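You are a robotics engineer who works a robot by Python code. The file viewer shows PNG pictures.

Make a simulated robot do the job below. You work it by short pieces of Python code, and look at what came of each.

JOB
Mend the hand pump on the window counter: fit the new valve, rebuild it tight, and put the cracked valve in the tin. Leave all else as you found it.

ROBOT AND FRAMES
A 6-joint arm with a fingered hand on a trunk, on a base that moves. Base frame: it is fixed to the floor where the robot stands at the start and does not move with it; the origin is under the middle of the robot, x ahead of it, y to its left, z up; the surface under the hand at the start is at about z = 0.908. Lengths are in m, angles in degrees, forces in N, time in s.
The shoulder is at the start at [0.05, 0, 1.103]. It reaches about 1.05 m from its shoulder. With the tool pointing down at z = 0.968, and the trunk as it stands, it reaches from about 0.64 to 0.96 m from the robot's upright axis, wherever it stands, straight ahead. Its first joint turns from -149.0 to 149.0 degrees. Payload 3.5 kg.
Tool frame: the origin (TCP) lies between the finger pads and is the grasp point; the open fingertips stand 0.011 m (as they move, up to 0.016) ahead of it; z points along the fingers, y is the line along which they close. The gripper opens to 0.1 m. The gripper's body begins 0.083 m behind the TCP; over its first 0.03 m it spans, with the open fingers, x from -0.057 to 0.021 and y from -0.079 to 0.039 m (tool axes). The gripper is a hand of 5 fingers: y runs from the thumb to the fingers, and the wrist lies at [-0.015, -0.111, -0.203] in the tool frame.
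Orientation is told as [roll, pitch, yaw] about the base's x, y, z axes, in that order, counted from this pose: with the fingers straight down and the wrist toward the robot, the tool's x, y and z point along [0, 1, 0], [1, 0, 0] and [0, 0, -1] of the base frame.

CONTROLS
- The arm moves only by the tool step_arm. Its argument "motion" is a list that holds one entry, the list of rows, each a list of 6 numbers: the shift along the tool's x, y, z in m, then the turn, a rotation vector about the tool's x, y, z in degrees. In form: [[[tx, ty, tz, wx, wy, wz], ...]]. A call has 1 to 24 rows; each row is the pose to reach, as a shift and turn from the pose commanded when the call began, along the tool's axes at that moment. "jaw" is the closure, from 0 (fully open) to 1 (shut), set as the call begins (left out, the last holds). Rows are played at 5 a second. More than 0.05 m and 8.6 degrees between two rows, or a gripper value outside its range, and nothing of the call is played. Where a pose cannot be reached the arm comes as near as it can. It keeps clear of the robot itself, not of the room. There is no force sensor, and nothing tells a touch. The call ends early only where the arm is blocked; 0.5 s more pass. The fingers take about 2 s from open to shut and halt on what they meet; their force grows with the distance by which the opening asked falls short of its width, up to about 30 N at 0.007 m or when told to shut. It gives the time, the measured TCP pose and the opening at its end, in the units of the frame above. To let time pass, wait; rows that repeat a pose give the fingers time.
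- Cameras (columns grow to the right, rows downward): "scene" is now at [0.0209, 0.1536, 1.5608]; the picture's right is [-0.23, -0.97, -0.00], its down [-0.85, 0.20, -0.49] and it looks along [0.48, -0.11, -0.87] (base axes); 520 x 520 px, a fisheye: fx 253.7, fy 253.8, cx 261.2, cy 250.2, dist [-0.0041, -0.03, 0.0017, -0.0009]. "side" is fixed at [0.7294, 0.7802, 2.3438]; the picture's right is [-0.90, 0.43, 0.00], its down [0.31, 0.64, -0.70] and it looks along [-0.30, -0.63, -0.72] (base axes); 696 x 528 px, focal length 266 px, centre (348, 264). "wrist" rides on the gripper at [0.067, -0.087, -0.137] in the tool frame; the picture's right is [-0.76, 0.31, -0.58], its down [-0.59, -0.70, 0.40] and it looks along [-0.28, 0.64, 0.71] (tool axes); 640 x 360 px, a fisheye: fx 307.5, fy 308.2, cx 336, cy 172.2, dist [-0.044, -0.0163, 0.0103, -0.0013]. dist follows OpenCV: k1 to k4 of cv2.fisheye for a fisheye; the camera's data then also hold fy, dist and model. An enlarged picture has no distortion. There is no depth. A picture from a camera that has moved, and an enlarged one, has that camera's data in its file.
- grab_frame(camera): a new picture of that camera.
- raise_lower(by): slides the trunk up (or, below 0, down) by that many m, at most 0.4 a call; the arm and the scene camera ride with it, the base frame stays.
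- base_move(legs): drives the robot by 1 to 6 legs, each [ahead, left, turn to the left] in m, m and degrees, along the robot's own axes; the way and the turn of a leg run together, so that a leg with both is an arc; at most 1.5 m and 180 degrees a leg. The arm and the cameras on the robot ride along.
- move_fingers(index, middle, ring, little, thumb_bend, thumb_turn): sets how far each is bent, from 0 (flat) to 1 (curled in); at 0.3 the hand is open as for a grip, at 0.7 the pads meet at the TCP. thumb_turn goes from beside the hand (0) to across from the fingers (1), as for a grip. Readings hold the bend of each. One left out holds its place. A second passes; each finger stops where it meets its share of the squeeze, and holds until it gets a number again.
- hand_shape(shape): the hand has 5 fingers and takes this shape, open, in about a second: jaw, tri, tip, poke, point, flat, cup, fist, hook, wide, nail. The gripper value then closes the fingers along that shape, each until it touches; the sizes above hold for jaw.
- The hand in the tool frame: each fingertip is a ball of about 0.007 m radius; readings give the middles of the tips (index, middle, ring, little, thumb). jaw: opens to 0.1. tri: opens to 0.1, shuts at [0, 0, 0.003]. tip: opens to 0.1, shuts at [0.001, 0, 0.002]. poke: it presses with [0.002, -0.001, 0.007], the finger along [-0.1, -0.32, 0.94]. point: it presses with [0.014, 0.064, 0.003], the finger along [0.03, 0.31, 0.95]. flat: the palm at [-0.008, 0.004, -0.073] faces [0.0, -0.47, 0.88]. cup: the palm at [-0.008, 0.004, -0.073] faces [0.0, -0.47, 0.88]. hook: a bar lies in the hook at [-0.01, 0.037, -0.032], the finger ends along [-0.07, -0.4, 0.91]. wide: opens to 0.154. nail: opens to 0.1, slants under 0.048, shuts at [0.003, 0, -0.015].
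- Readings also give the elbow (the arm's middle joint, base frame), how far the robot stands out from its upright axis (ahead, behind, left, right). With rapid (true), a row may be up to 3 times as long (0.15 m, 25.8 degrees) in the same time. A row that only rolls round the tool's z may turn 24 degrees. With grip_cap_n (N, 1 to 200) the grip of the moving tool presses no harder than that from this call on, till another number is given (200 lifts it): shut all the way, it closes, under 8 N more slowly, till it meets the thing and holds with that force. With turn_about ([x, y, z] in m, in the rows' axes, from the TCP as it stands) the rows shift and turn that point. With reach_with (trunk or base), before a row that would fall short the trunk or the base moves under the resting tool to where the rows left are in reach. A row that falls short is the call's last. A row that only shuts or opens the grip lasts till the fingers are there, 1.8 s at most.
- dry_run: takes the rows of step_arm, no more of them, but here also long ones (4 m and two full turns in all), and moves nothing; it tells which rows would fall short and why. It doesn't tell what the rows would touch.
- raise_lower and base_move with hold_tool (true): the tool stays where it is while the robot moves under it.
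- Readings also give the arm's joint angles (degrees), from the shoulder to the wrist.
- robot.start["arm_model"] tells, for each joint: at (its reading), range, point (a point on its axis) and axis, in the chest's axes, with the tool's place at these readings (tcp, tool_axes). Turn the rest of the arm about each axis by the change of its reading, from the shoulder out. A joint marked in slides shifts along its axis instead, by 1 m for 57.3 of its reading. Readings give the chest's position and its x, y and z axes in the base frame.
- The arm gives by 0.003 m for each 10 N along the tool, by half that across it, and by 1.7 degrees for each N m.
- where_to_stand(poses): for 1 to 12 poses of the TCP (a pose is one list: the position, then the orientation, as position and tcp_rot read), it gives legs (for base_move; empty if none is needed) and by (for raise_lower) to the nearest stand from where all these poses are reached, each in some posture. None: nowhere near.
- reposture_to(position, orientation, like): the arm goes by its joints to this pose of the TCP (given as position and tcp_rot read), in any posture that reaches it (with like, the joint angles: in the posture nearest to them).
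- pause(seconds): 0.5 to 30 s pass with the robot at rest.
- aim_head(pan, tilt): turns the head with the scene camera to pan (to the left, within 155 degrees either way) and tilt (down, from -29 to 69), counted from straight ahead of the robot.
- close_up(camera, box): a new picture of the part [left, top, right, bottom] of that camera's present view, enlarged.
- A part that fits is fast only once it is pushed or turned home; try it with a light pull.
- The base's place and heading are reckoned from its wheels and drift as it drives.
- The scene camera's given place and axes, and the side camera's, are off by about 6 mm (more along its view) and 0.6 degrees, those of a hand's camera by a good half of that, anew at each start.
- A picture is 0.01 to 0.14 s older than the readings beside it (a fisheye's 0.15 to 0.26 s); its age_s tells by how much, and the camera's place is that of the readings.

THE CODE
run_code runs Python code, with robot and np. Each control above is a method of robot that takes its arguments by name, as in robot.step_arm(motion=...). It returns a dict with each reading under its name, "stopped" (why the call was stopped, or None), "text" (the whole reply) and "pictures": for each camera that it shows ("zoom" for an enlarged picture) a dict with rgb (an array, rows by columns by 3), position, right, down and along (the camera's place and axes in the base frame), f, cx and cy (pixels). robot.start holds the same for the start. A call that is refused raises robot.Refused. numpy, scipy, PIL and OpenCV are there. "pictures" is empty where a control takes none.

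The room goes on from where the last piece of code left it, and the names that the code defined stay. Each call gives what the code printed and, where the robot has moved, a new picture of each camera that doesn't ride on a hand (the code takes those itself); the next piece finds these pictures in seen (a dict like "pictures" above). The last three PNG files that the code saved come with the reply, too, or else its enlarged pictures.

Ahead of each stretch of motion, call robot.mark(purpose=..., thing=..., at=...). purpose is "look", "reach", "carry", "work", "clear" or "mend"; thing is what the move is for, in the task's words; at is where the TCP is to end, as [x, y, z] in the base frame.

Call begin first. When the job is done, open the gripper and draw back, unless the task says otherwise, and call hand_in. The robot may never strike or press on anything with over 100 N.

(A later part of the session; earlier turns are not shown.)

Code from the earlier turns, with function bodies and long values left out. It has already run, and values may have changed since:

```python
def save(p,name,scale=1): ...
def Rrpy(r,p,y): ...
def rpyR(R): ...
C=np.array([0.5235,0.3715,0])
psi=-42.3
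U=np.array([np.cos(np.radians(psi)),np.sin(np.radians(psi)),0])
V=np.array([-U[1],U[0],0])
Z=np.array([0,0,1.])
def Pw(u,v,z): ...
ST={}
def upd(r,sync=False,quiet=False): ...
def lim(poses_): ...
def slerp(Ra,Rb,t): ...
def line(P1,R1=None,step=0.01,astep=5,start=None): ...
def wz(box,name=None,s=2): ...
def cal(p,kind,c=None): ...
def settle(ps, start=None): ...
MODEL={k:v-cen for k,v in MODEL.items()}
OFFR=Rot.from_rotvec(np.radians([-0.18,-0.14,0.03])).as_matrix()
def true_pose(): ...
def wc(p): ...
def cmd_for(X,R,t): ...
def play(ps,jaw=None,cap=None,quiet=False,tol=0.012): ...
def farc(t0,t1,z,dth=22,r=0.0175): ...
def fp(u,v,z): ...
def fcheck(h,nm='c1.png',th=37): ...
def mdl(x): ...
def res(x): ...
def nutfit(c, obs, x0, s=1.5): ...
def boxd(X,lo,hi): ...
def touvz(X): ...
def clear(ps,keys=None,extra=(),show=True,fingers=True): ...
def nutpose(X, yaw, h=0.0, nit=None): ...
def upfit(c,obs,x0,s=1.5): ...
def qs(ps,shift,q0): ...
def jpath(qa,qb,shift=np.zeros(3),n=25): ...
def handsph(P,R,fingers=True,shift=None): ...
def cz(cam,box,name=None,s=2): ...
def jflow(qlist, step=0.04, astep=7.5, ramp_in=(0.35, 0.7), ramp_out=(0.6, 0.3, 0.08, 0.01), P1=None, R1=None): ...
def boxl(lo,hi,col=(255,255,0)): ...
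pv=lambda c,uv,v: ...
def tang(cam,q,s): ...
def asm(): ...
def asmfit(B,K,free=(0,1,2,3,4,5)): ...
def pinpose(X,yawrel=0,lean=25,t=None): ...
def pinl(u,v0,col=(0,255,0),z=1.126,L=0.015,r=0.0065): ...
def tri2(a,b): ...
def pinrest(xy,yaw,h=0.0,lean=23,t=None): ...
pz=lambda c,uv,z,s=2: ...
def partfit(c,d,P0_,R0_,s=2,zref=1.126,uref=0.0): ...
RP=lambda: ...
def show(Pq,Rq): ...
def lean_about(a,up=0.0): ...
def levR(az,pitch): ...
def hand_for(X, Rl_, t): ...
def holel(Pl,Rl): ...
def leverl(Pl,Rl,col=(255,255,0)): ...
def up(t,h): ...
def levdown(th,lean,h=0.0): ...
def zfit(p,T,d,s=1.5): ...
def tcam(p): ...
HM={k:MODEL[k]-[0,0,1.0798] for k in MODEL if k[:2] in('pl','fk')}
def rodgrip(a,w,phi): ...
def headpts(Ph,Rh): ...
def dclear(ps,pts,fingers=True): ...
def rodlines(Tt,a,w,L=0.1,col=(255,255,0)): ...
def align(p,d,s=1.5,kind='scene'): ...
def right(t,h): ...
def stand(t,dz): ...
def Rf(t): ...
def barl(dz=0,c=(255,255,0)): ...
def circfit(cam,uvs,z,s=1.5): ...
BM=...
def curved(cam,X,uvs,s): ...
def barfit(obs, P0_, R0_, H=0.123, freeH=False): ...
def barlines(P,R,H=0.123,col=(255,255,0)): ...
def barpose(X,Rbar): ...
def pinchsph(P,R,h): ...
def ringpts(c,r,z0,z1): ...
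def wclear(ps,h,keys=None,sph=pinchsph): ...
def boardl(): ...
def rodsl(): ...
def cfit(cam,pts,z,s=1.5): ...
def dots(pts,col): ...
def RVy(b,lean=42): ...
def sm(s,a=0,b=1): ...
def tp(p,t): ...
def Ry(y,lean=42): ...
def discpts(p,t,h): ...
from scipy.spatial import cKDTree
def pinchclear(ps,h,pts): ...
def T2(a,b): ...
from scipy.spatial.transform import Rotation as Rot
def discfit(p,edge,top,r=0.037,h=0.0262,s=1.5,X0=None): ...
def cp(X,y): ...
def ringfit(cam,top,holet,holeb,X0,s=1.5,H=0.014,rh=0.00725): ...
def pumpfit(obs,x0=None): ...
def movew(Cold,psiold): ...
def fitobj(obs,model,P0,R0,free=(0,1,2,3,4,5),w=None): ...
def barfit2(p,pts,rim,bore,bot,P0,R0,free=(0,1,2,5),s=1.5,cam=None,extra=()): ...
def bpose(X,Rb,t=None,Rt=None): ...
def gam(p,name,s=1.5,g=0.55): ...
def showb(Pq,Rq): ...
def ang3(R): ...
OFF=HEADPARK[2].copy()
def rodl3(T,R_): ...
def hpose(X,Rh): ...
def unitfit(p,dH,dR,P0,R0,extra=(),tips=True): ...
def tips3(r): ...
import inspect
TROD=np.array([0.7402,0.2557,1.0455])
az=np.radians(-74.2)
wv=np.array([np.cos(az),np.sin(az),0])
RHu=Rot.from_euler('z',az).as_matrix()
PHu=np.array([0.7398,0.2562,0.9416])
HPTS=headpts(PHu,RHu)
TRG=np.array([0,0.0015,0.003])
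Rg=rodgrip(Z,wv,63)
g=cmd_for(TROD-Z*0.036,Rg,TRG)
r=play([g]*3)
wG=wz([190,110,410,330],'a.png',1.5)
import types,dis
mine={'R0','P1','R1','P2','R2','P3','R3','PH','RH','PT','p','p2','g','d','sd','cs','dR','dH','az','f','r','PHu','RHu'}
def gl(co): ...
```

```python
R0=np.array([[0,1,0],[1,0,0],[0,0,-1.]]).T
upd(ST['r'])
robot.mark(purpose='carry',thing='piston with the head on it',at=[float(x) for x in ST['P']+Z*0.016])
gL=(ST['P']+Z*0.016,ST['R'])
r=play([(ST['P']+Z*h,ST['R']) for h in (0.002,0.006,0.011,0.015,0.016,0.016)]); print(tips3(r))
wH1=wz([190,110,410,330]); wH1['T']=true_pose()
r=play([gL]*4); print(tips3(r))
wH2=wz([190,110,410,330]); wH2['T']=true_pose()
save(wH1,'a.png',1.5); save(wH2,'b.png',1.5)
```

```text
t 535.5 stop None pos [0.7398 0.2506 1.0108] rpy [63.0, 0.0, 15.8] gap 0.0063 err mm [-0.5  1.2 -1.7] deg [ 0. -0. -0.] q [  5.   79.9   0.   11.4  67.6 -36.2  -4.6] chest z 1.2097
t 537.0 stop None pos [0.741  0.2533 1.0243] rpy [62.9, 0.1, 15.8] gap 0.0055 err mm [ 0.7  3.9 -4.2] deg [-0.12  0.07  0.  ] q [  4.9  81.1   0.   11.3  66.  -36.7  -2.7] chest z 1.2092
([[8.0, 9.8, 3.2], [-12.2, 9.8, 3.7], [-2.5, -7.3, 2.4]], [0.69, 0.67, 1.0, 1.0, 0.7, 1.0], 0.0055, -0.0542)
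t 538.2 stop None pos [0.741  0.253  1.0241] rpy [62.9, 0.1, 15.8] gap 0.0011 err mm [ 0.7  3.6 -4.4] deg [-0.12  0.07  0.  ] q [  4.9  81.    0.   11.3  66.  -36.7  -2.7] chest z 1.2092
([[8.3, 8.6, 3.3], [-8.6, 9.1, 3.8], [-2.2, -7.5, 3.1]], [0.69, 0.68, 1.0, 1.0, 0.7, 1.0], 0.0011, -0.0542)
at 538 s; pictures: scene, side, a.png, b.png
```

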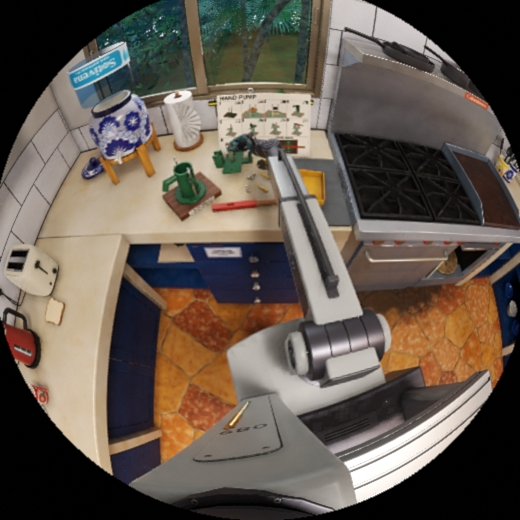

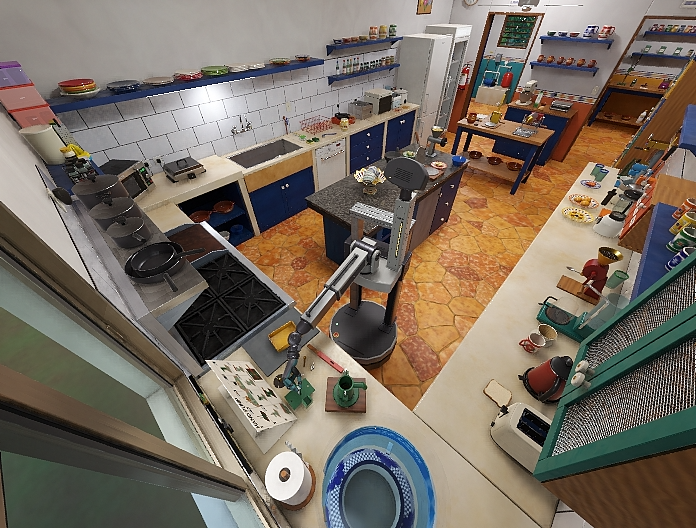

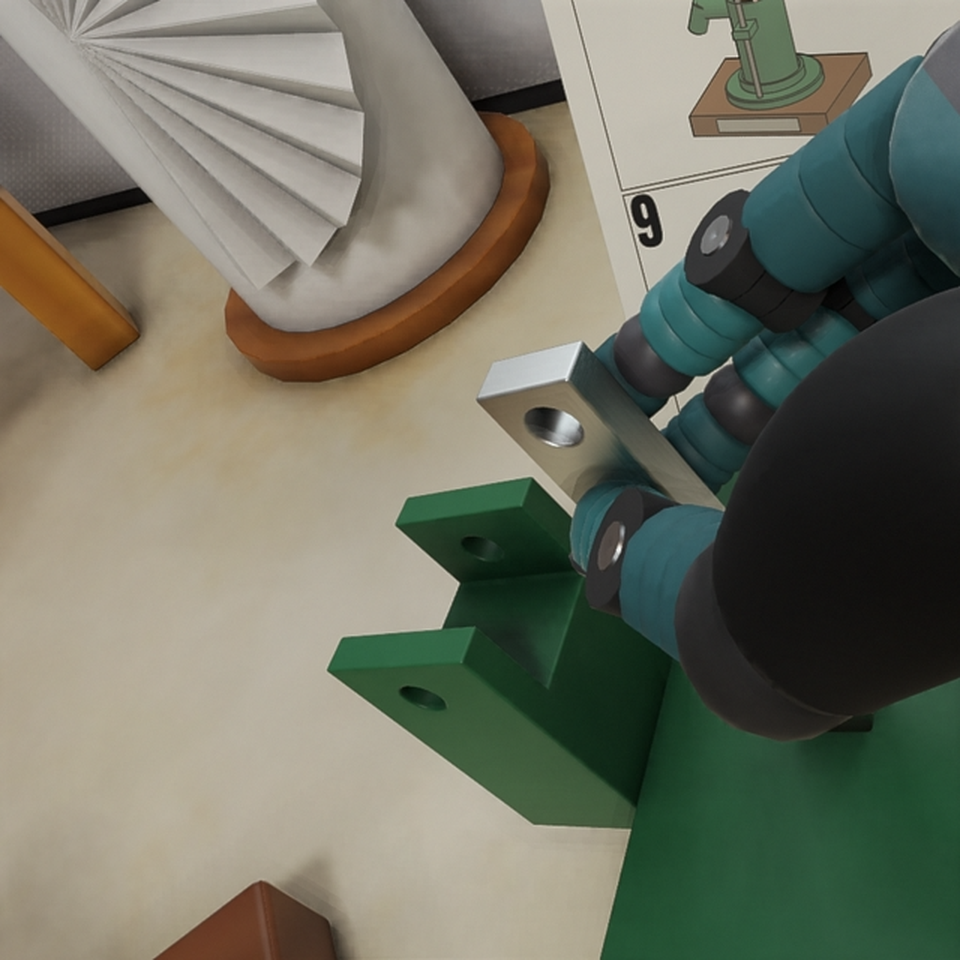

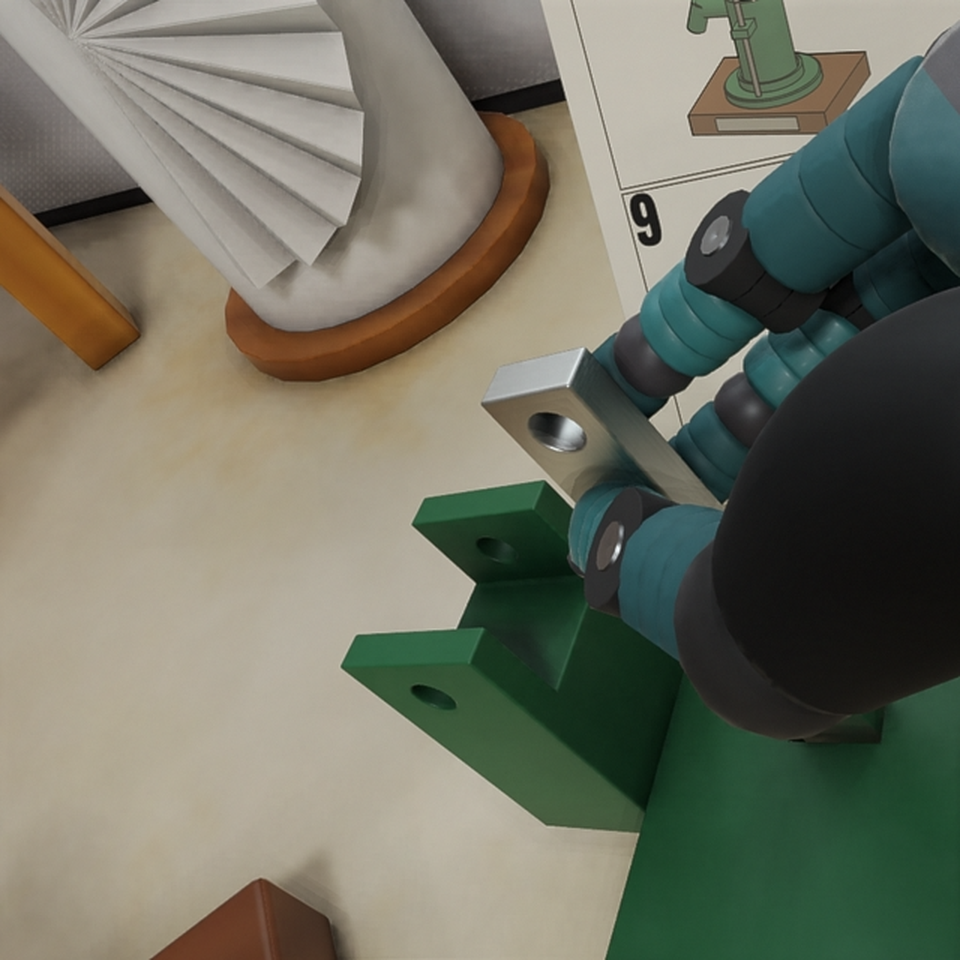

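```python
r=robot.grab_frame(camera='wrist'); print(r['text'][:600])
wH3=wz([190,110,410,330]); wH3['T']=true_pose(); save(wH3,'a.png',1.5)
s2=cz('side',[270,366,330,426],'b.png',1.5)
dR2={'pn':(481,403),'hn':(571,388),'hf':(586,348),'pf':(497,368),'holen':(557,432)}
dH2={'fk_pn':(341,665),'fk_pni':(355,635),'fk_hn':(469,662),'fk_hni':(482,628),'fk_pfi':(412,523),'fk_pf':(424,498),'fk_hf':(544,481),'fk_hfi':(536,510)}
o=unitfit(wH2,dH2,dR2,PHu+Z*0.01,RHu)
dR1={'pn':(477,399),'hn':(568,382),'hf':(584,341),'pf':(493,363),'holen':(554,427)}
dH1={'fk_pn':(327,669),'fk_pni':(342,638),'fk_hn':(463,660),'fk_hni':(476,627),'fk_pfi':(395,523),'fk_pf':(407,498),'fk_hf':(532,478),'fk_hfi':(523,507)}
o=unitfit(wH1,dH1,dR1,PHu+Z*0.01,RHu)
dR0={'pn':(465,352),'hn':(566,346),'hf':(581,307),'pf':(481,315),'holen':(541,389)}
dH0={'fk_pn':(269,594),'fk_pni':(287,562),'fk_hn':(413,605),'fk_hni':(427,570),'fk_pfi':(352,449),'fk_pf':(365,424),'fk_hf':(499,423),'fk_hfi':(489,451)}
o=unitfit(wG,dH0,dR0,PHu,RHu)
```

```text
taken
rms 1.15 max 2.9
rms 1.32 max 2.3
head [0.7405 0.2421 0.95  ] (np.float64(-71.56), array([-1.33,  8.4 ])) cup bottom [0.7414 0.2363 0.911 ] rod top [0.739  0.2574 1.0516] [0.     0.001  0.1028]
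  tip 0 [ -4.5   8.3 -18.2]
  tip 1 [  0.5   8.9 -34.3]
  tip 4 [ -1.6  -7.8 -28.3]
rms 0.94 max 1.9
rms 1.2 max 2.8
head [0.7414 0.2444 0.9508] (np.float64(-69.19), array([-1.61,  6.65])) cup bottom [0.7425 0.2398 0.9116] rod top [0.7396 0.2583 1.0519] [-0.0016  0.0017  0.1021]
  tip 0 [ -2.7   8.5 -19.1]
  tip 1 [  3.8   8.1 -38.2]
  tip 4 [  0.2  -8.8 -28.8]
rms 1.25 max 2.7
rms 1.17 max 2.2
head [0.739  0.2529 0.9436] (np.float64(-73.35), array([ 0.04, -0.46])) cup bottom [0.739  0.2532 0.9042] rod top [0.7409 0.255  1.0445] [-0.0023  0.0026  0.1008]
  tip 0 [ -4.3   7.8 -28. ]
  tip 1 [  2.1   7.6 -43.3]
  tip 4 [  0.1  -9.2 -35.7]
at 538 s; pictures: a.png, b.png
```

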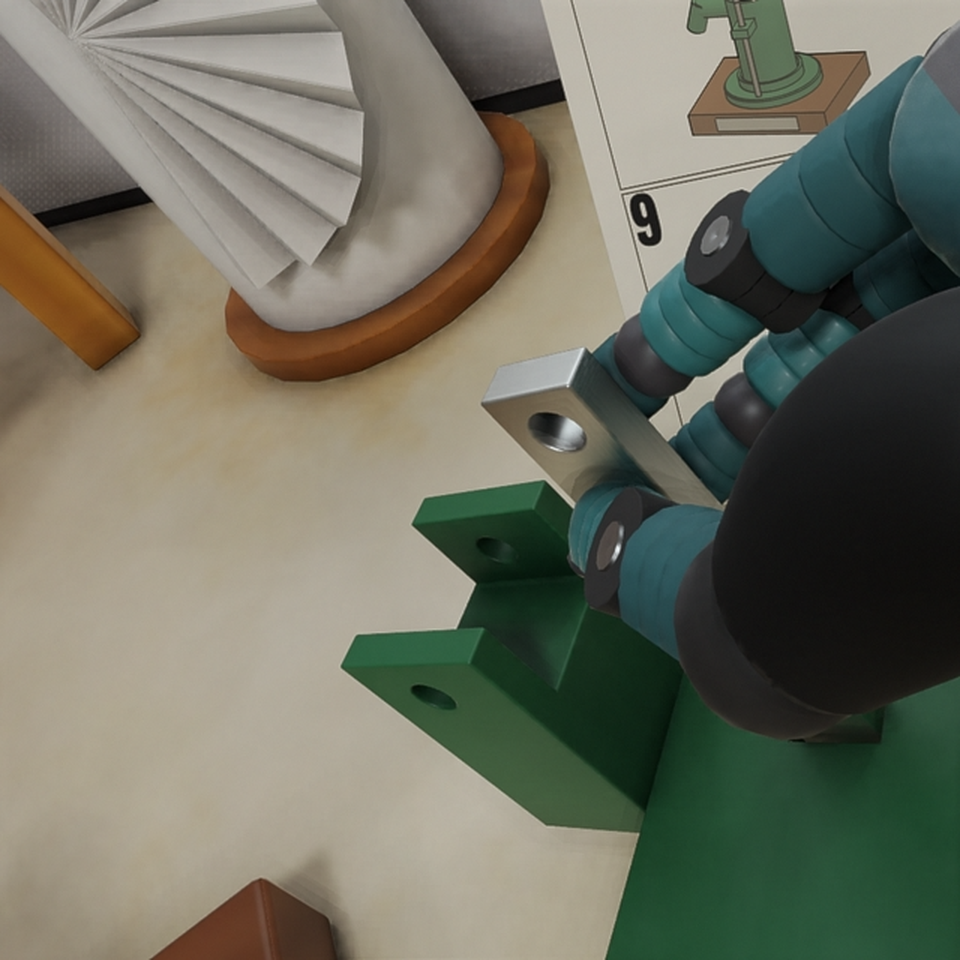

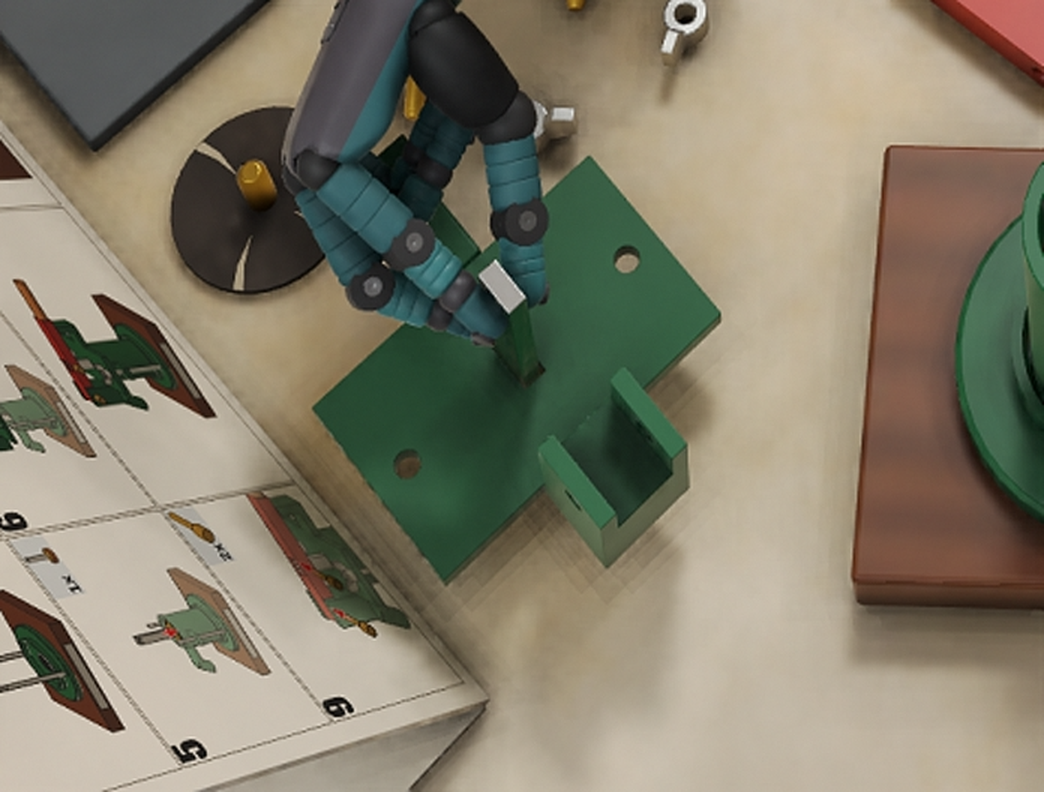

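```python
b=ST['P'].copy()
robot.mark(purpose='carry',thing='piston with the head on it',at=[float(x) for x in b+Z*0.012])
r=play([(b+Z*h,ST['R']) for h in (0.001,0.004,0.008,0.011,0.012,0.012)]); print(tips3(r))
wH1=wz([190,110,410,330]); wH1['T']=true_pose()
r=robot.pause(seconds=1.0); upd(r); print(tips3(r))
wH2=wz([190,110,410,330]); wH2['T']=true_pose()
save(wH1,'a.png',1.5); save(wH2,'b.png',1.5)
```

```text
t 540.2 stop None pos [0.7403 0.2519 1.039 ] rpy [62.9, 0.1, 15.8] gap 0.0018 err mm [ 0.   2.5 -1.5] deg [-0.12  0.07  0.  ] q [  5.   82.3   0.   11.1  64.5 -37.3  -0.8] chest z 1.2092
([[8.3, 8.6, 3.3], [-8.6, 9.1, 3.8], [-0.5, -8.5, 2.7]], [0.69, 0.69, 1.0, 1.0, 0.69, 1.0], 0.0018, -0.0542)
t 541.2 stop None pos [0.7403 0.2519 1.039 ] rpy [62.9, 0.1, 15.8] gap 0.0018 err mm [ 0.   2.5 -1.5] deg [-0.12  0.07  0.  ] q [  5.   82.3   0.   11.1  64.4 -37.3  -0.8] chest z 1.2092
([[8.3, 8.6, 3.3], [-8.6, 9.1, 3.8], [-0.5, -8.5, 2.7]], [0.69, 0.68, 1.0, 1.0, 0.69, 1.0], 0.0018, -0.0542)
at 541 s; pictures: scene, side, a.png, b.png
```

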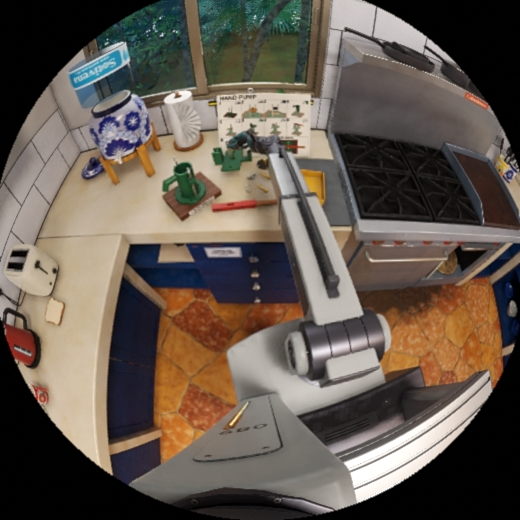

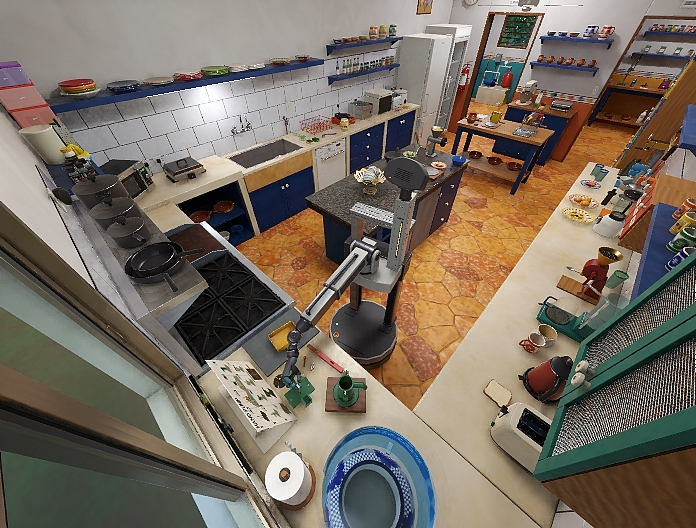

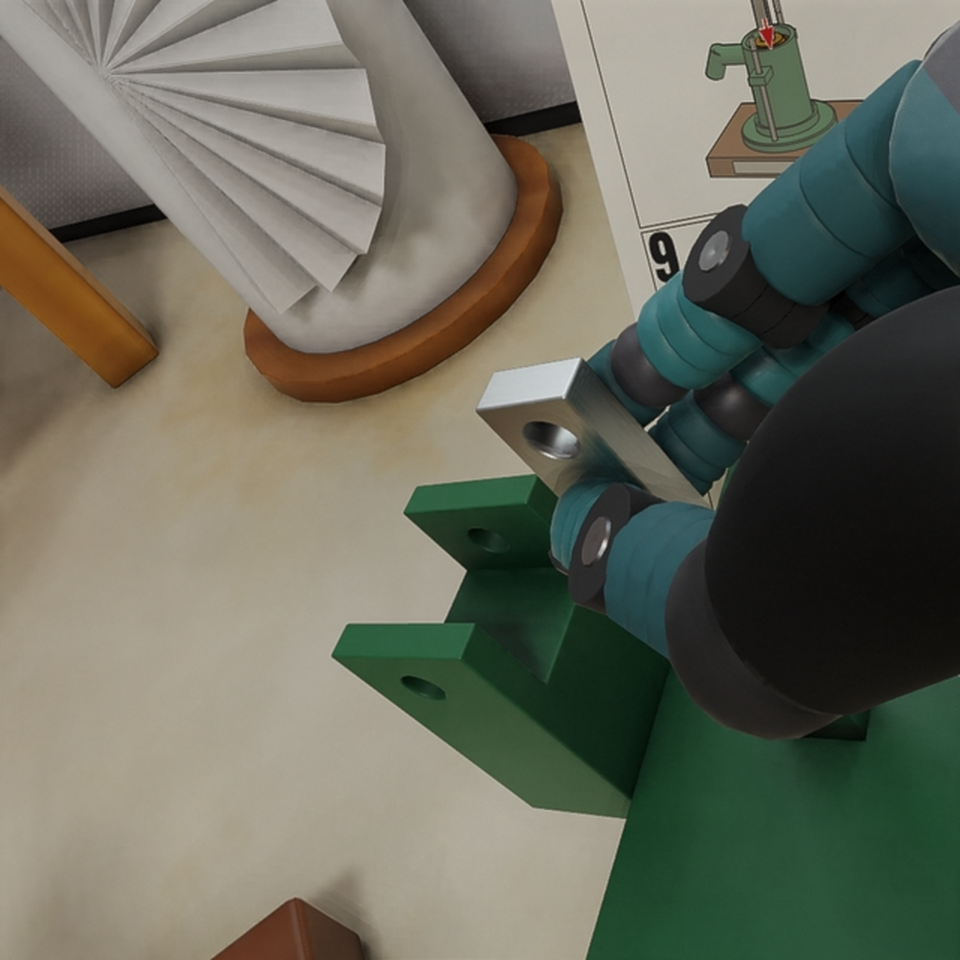

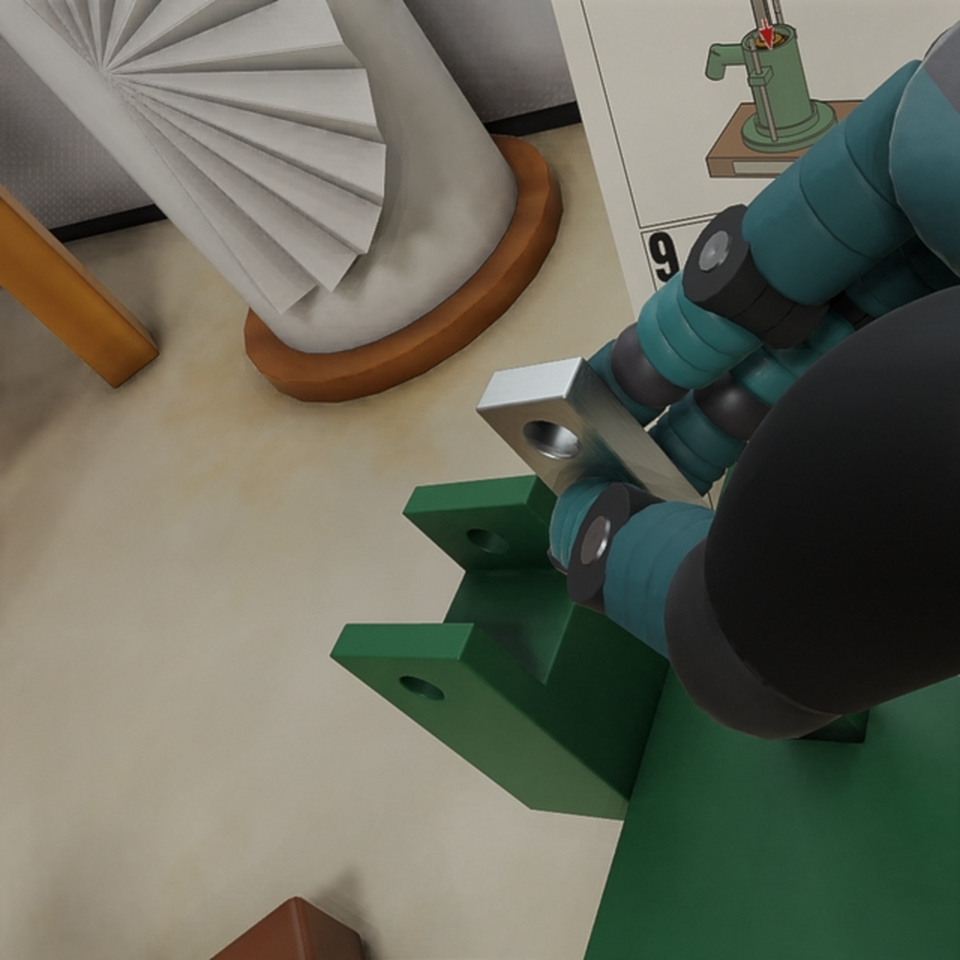

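```python
dR2={'pn':(476,410),'hn':(567,398),'hf':(583,358),'pf':(494,372),'holen':(552,440)}
dH2={'fk_pn':(330,656),'fk_pni':(345,625),'fk_hn':(461,659),'fk_hni':(473,623),'fk_pfi':(403,513),'fk_pf':(416,487),'fk_hf':(536,476),'fk_hfi':(527,506)}
PHh,RHh,PTh=unitfit(wH2,dH2,dR2,PHu+Z*0.02,RHu)
s2=cz('side',[270,366,330,426],'b.png',1.5)
wH4=wz([240,200,480,360],'a.png',1.5); wH4['T']=true_pose()
print(MODEL.keys()); print(BM)
```

```text
rms 1.08 max 1.8
rms 0.98 max 2.0
head [0.74   0.2451 0.9615] (np.float64(-72.69), array([-1.71,  6.29])) cup bottom [0.7411 0.2408 0.9223] rod top [0.7378 0.2574 1.0632] [-0.0007  0.0011  0.1025]
  tip 0 [ -3.6   9.1 -18.1]
  tip 1 [  1.9   9.5 -34.1]
  tip 4 [ -0.4  -8.1 -26.2]
dict_keys(['base_hf', 'base_hn', 'base_pf', 'base_pn', 'cardl', 'forkn', 'lev_hf', 'lev_hn', 'lev_pf', 'lev_pn', 'mat1', 'mat2', 'mat3', 'pl_hf', 'pl_hn', 'pl_pf', 'pl_pn', 'rodf', 'rodn', 'slot_hn', 'slot_pf', 'stem', 'wf_h', 'wf_p', 'wn_h', 'wn_p', 'lug_ht', 'lug_hb', 'lug_pb', 'lug_pt', 'plb_hn', 'plb_pn', 'fk_pn', 'fk_pni', 'fk_hn', 'fk_hni', 'fk_pf', 'fk_pfi', 'fk_hf', 'fk_hfi', 'slot_hf', 'slot_pn', 'levb_pn', 'lh_piv', 'lh_rod', 'levb_pf', 'levb_hn', 'levb_hf', 'lh_pivf', 'lh_rodf', 'rodf_foot', 'rodn_foot'])
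{'lf_pt': array([-0.0117,  0.0655, -0.023 ]), 'lf_ht': array([ 0.0117,  0.0655, -0.023 ]), 'lf_pb': array([-0.0117,  0.0655, -0.0345]), 'lf_hb': array([ 0.0117,  0.0655, -0.0345]), 'lf_hole': array([ 0.    ,  0.0516, -0.023 ]), 'ln_pt': array([-0.0117, -0.0655, -0.023 ]), 'ln_ht': array([ 0.0117, -0.0655, -0.023 ]), 'ln_pb': array([-0.0117, -0.0655, -0.0345]), 'ln_hb': array([ 0.0117, -0.0655, -0.0345]), 'ln_hole': array([ 0.    , -0.0516, -0.023 ]), 'spA': array([-0.0739,  0.0134, -0.0107]), 'spB': array([-0.0839,  0.0088, -0.0067]), 'spC': array([-0.0835, -0.0061, -0.01  ]), 'spD': array([-0.0837,  0.0141, -0.0167])}
at 541 s; pictures: b.png, a.png
```

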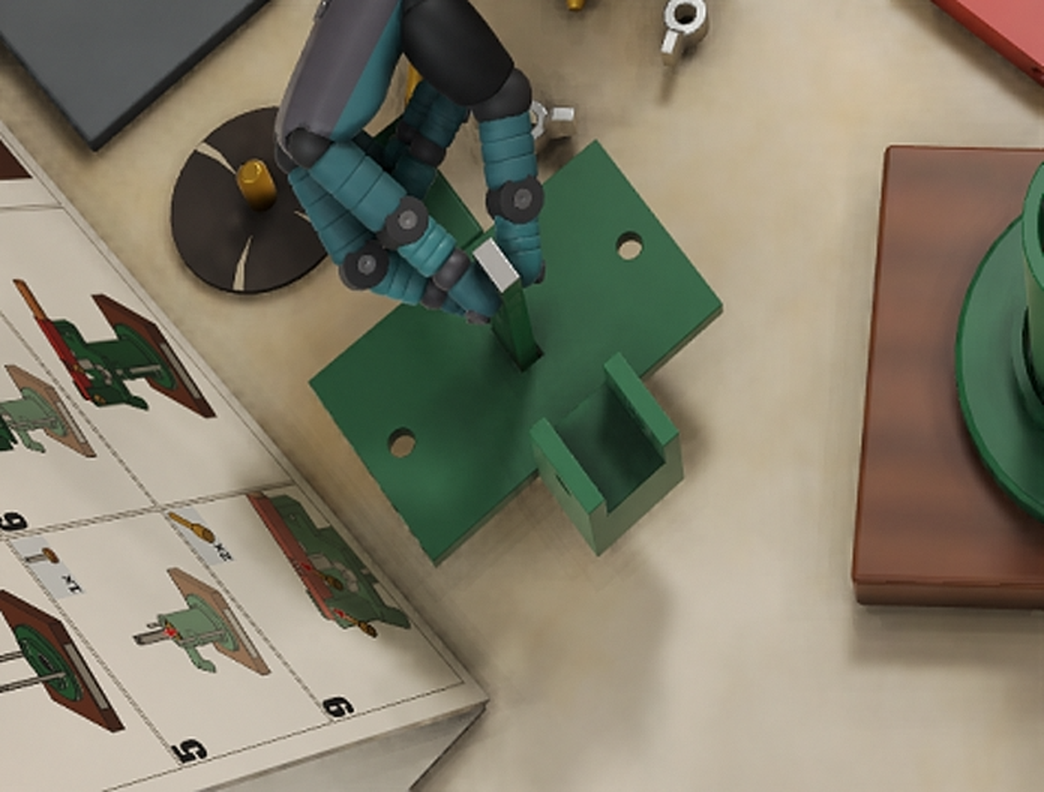

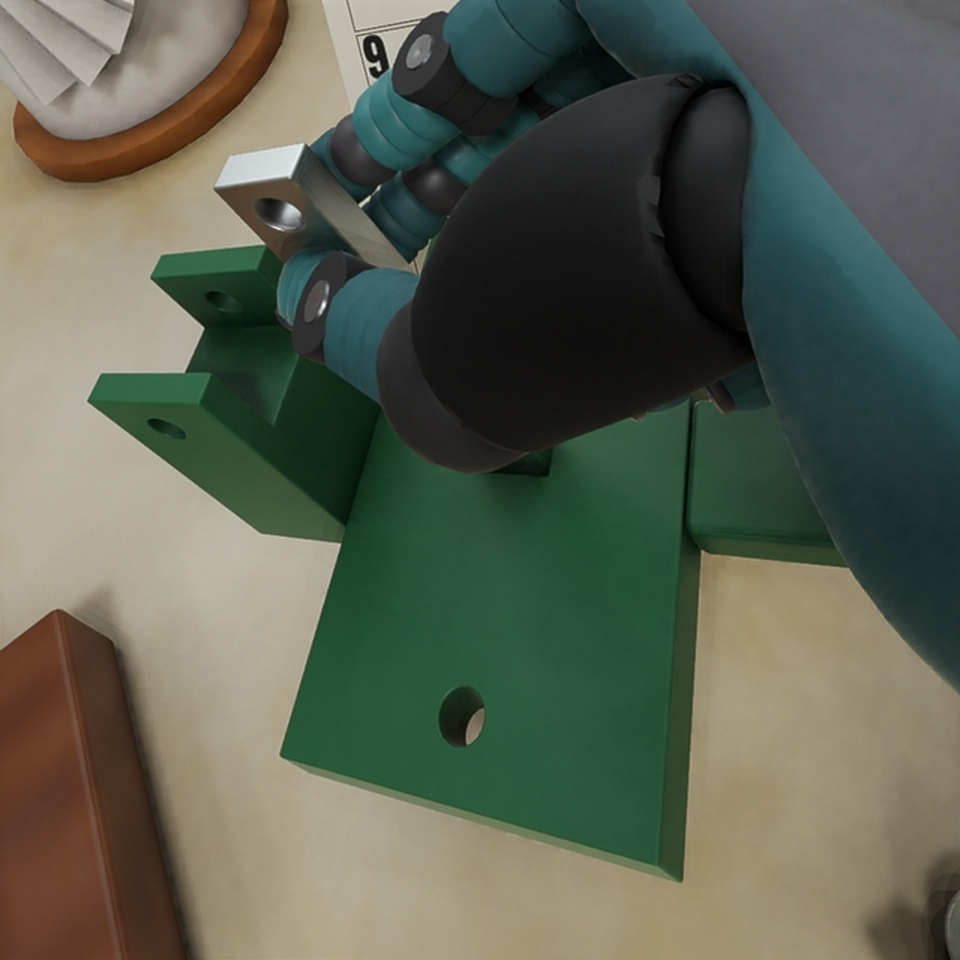

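```python
dH4={'pl_pn':(280,755),'pl_hn':(658,866),'plb_hn':(682,882),'hole_n':(462,716),'fk_pn':(88,402),'fk_hn':(199,406),'fk_pfi':(150,277)}
dS={'pl_hn':(597,141),'pl_pn':(721,303),'pl_pf':(436,559),'pl_hf':(309,383),'hole_n':(629,245),'hole_f':(401,442),'fk_hn':(619,352),'fk_pf':(593,515),'fk_hf':(531,428)}
Pa,Ra=fitobj([(wc(wH2),dH2,1.5),(wc(wH4),dH4,1.5)],HM,PHh,RHh); print(Pa,ang3(Ra))
Pb,Rb=fitobj([(cal(s2,'side'),dS,1.5)],HM,Pa,Ra,free=(0,1,5)); print(Pb,ang3(Rb))
Tp,TR=true_pose()
tU=TR.T@(Pa-Tp); RU=TR.T@Ra       # head in tool frame
def unit_goal(zb,Ph=Pa,Rh=Ra,du=0,dv=0,dpsi=0):
    # command that puts the middle of the plate's underside on the pump axis at height zb, by a pure yaw and shift
    vy=Rh[:,1]; dy=np.radians(psi+dpsi+90)-np.arctan2(vy[1],vy[0]); Y=Rot.from_euler('z',dy).as_matrix()
    B=Ph-Rh[:,2]*0.0113; Tp,TR=true_pose()
    X=np.array([C[0],C[1],zb])+U*du+V*dv+Y@(Tp-B)
    return X-OFF,Y@ST['R']
gH=unit_goal(1.0984+0.012); print(gH[0],rpyR(gH[1]))
def mj(t): return 10*t**3-15*t**4+6*t**5
A=ST['P'].copy(); RA=ST['R'].copy(); B_=gH[0]
cp=np.array([A,A+Z*0.16,np.r_[(A[:2]+B_[:2])/2,B_[2]+0.03],B_+Z*0.035,B_])
def bez(cp,t):
    c=cp.copy()
    while len(c)>1: c=c[:-1]*(1-t)+c[1:]*t
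    return c[0]
ts=np.linspace(0,1,400); Dd=np.array([bez(cp,t) for t in ts]); sl=np.r_[0,np.cumsum(np.linalg.norm(np.diff(Dd,axis=0),axis=1))]
N=22; ps=[]
for i in range(1,N+1):
    s_=mj(i/N); t=np.interp(s_*sl[-1],sl,ts); ps.append((bez(cp,t),slerp(RA,gH[1],sm(np.clip((s_-0.08)/0.8,0,1)))))
ps.append(ps[-1])
print(sl[-1],lim(ps))
cupp=np.array([[0.029*np.cos(a),0.029*np.sin(a),-0.0394] for a in np.linspace(0,6.28,24)])
locp=np.r_[headpts(np.zeros(3),np.eye(3)),cupp]
obs_=np.r_[[Pw(0,s*0.0516,z) for s in(1,-1) for z in np.arange(0.95,1.0985,0.004)],[Pw(0.0373*np.cos(a),0.0373*np.sin(a),z) for a in np.linspace(0,6.28,40) for z in np.arange(0.9405,1.069,0.008)]]
kd=cKDTree(obs_)
for P_,R_ in ps:
    Xw=(P_+OFF)+(OFFR@R_@(tU[:,None]+RU@locp.T)).T
    print(np.round(touvz(P_+OFF),3),round(kd.query(Xw)[0].min()*1000),end=' | ')
clear(ps,keys=[])
```

```text
rms 1.07 max 2.0
[0.7404 0.246  0.9608] (np.float64(-72.81), array([-2.15,  5.94]))
rms 2.34 max 6.7
[0.742  0.2456 0.9608] (np.float64(-72.56), array([-2.18,  5.93]))
[0.5269 0.3413 1.2014] [63.      0.     61.6746]
0.34910265934737644 ([], array([ -5. ,  82.4,   0. ,  10.7,  59.9, -78.6,  -4.6]), array([  5.3,  97.3,   0. ,  14.2,  66.6, -37.3,   4.9]))
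[[0.224 0.016 1.039]] 116 | [[0.224 0.016 1.041]] 116 | [[0.224 0.016 1.046]] 116 | [[0.224 0.016 1.055]] 116 | [[0.222 0.016 1.067]] 115 | [[0.22  0.015 1.084]] 113 | [[0.215 0.015 1.104]] 109 | [[0.207 0.015 1.126]] 102 | [[0.193 0.014 1.149]] 93 | [[0.175 0.013 1.171]] 73 | [[0.151 0.011 1.189]] 51 | [[0.125 0.009 1.203]] 41 | [[0.098 0.008 1.212]] 42 | [[0.072 0.006 1.218]] 33 | [[0.049 0.005 1.221]] 32 | [[0.028 0.003 1.22 ]] 29 | [[0.012 0.002 1.217]] 27 | [[0.    0.002 1.212]] 24 | [[-0.006  0.001  1.207]] 19 | [[-0.008  0.001  1.202]] 15 | [[-0.008  0.001  1.2  ]] 13 | [[-0.008  0.001  1.2  ]] 13 | [[-0.008  0.001  1.2  ]] 13 | {}
at 541 s; pictures: none, as the robot has not moved
```

```python
robot.mark(purpose='carry',thing='piston with the head on it',at=[float(x) for x in gH[0]])
r=play(ps); print(tips3(r))
wA=wz([200,120,480,360],'a.png',1.5); wA['T']=true_pose()
sA=cz('side',[318,340,378,400],'b.png',1.5)
```

```text
t 545.8 stop None pos [0.5277 0.3426 1.1997] rpy [63.0, -0.1, 61.9] gap 0.0012 err mm [ 0.8  1.3 -1.7] deg [ 0.09 -0.05  0.23] q [ -5.   95.7   0.   12.6  66.5 -75.4  -5. ] chest z 1.2092
([[8.3, 8.7, 2.9], [-8.9, 8.2, 3.4], [0.6, -9.0, 3.4]], [0.69, 0.69, 1.0, 1.0, 0.69, 1.0], 0.0012, -0.0542)
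at 546 s; pictures: scene, side, a.png, b.png
```

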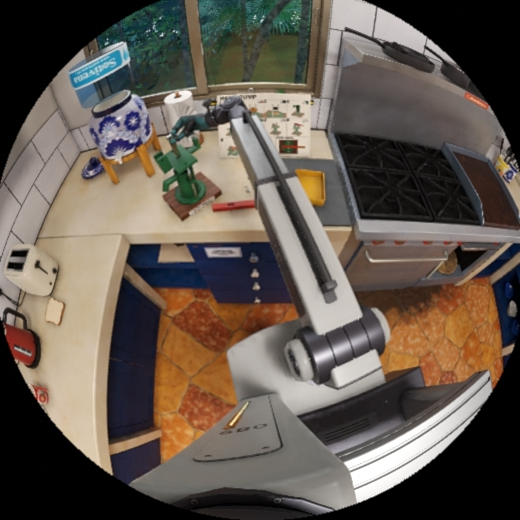

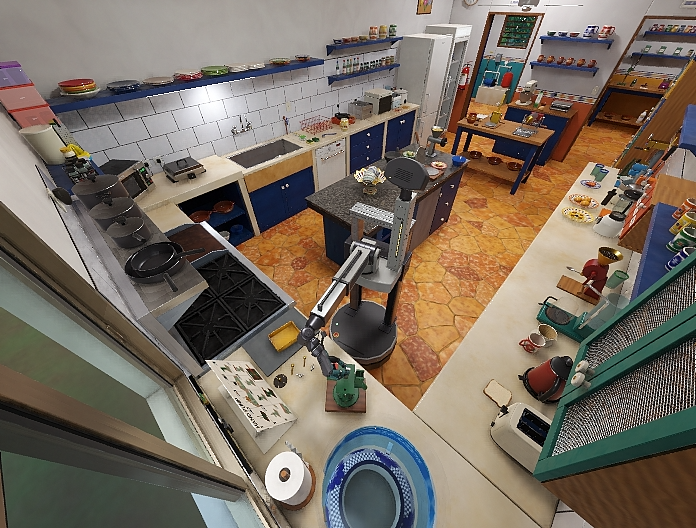

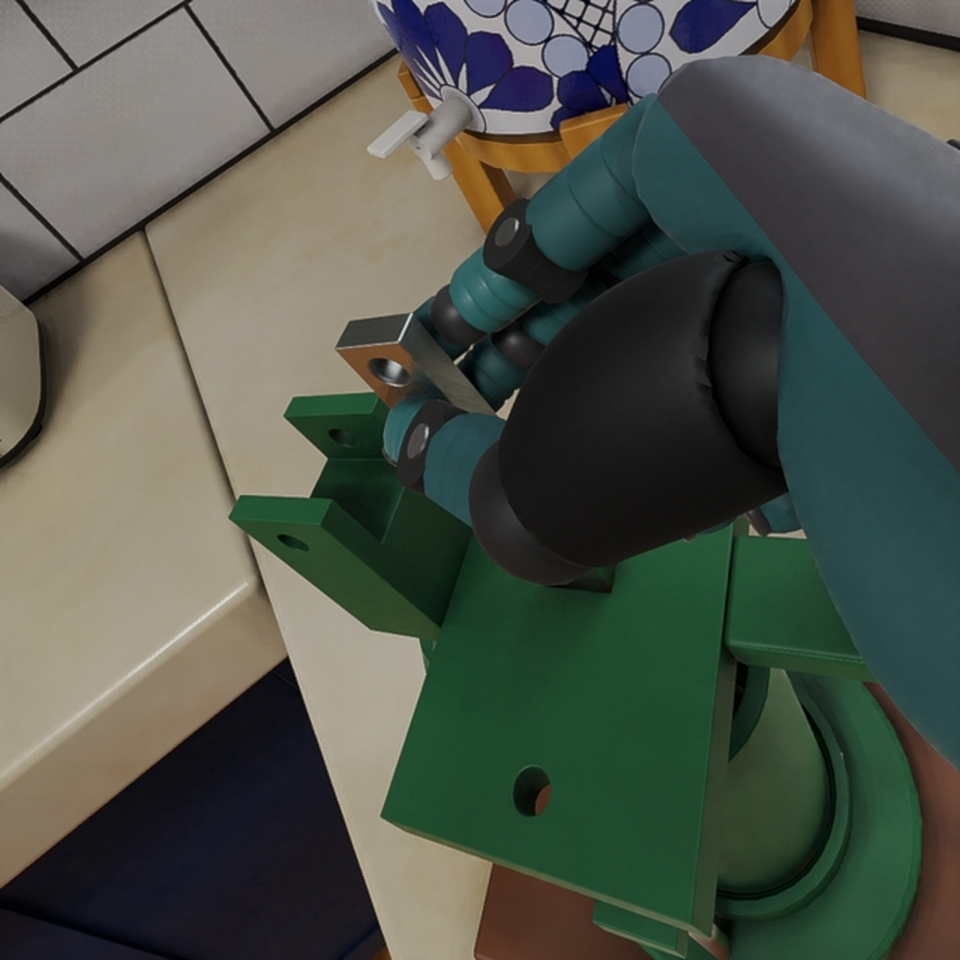

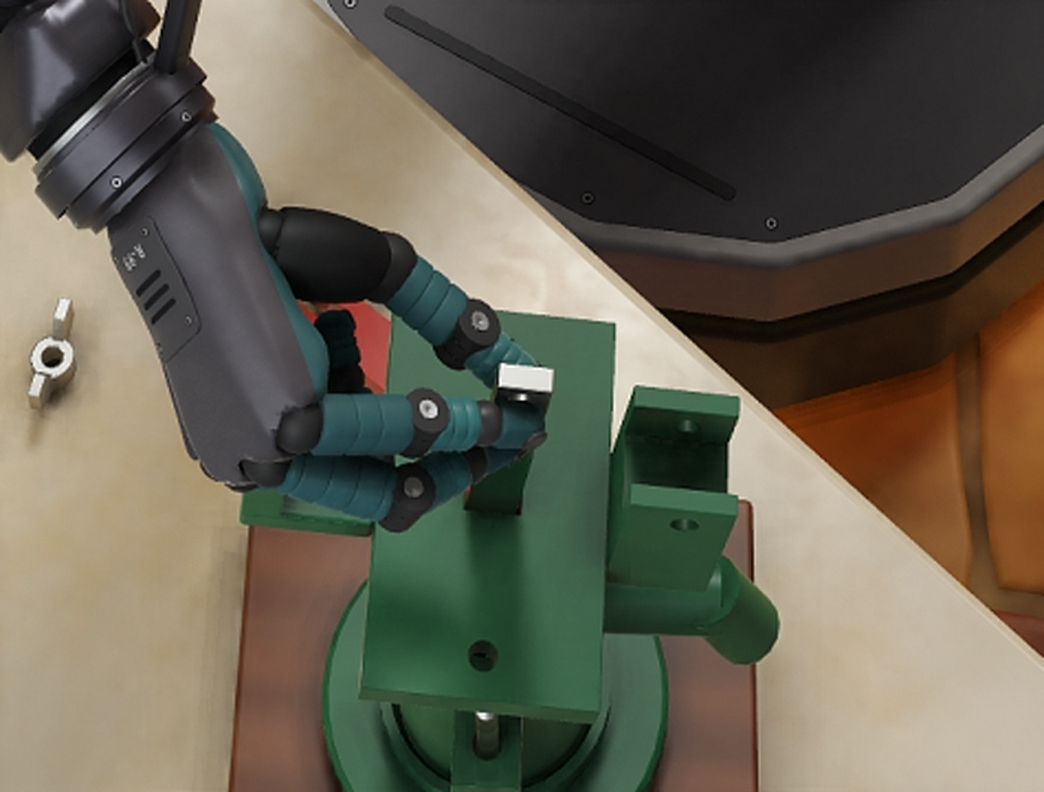

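```python
sB=cz('side',[322,356,382,416],'a.png',1.5)
cB=cz('scene',[148,130,228,222],'b.png',1.5)
wB=wz([330,250,480,360],'c.png',1.5); wB['T']=true_pose()
```

```text
at 546 s; pictures: a.png, b.png, c.png
```

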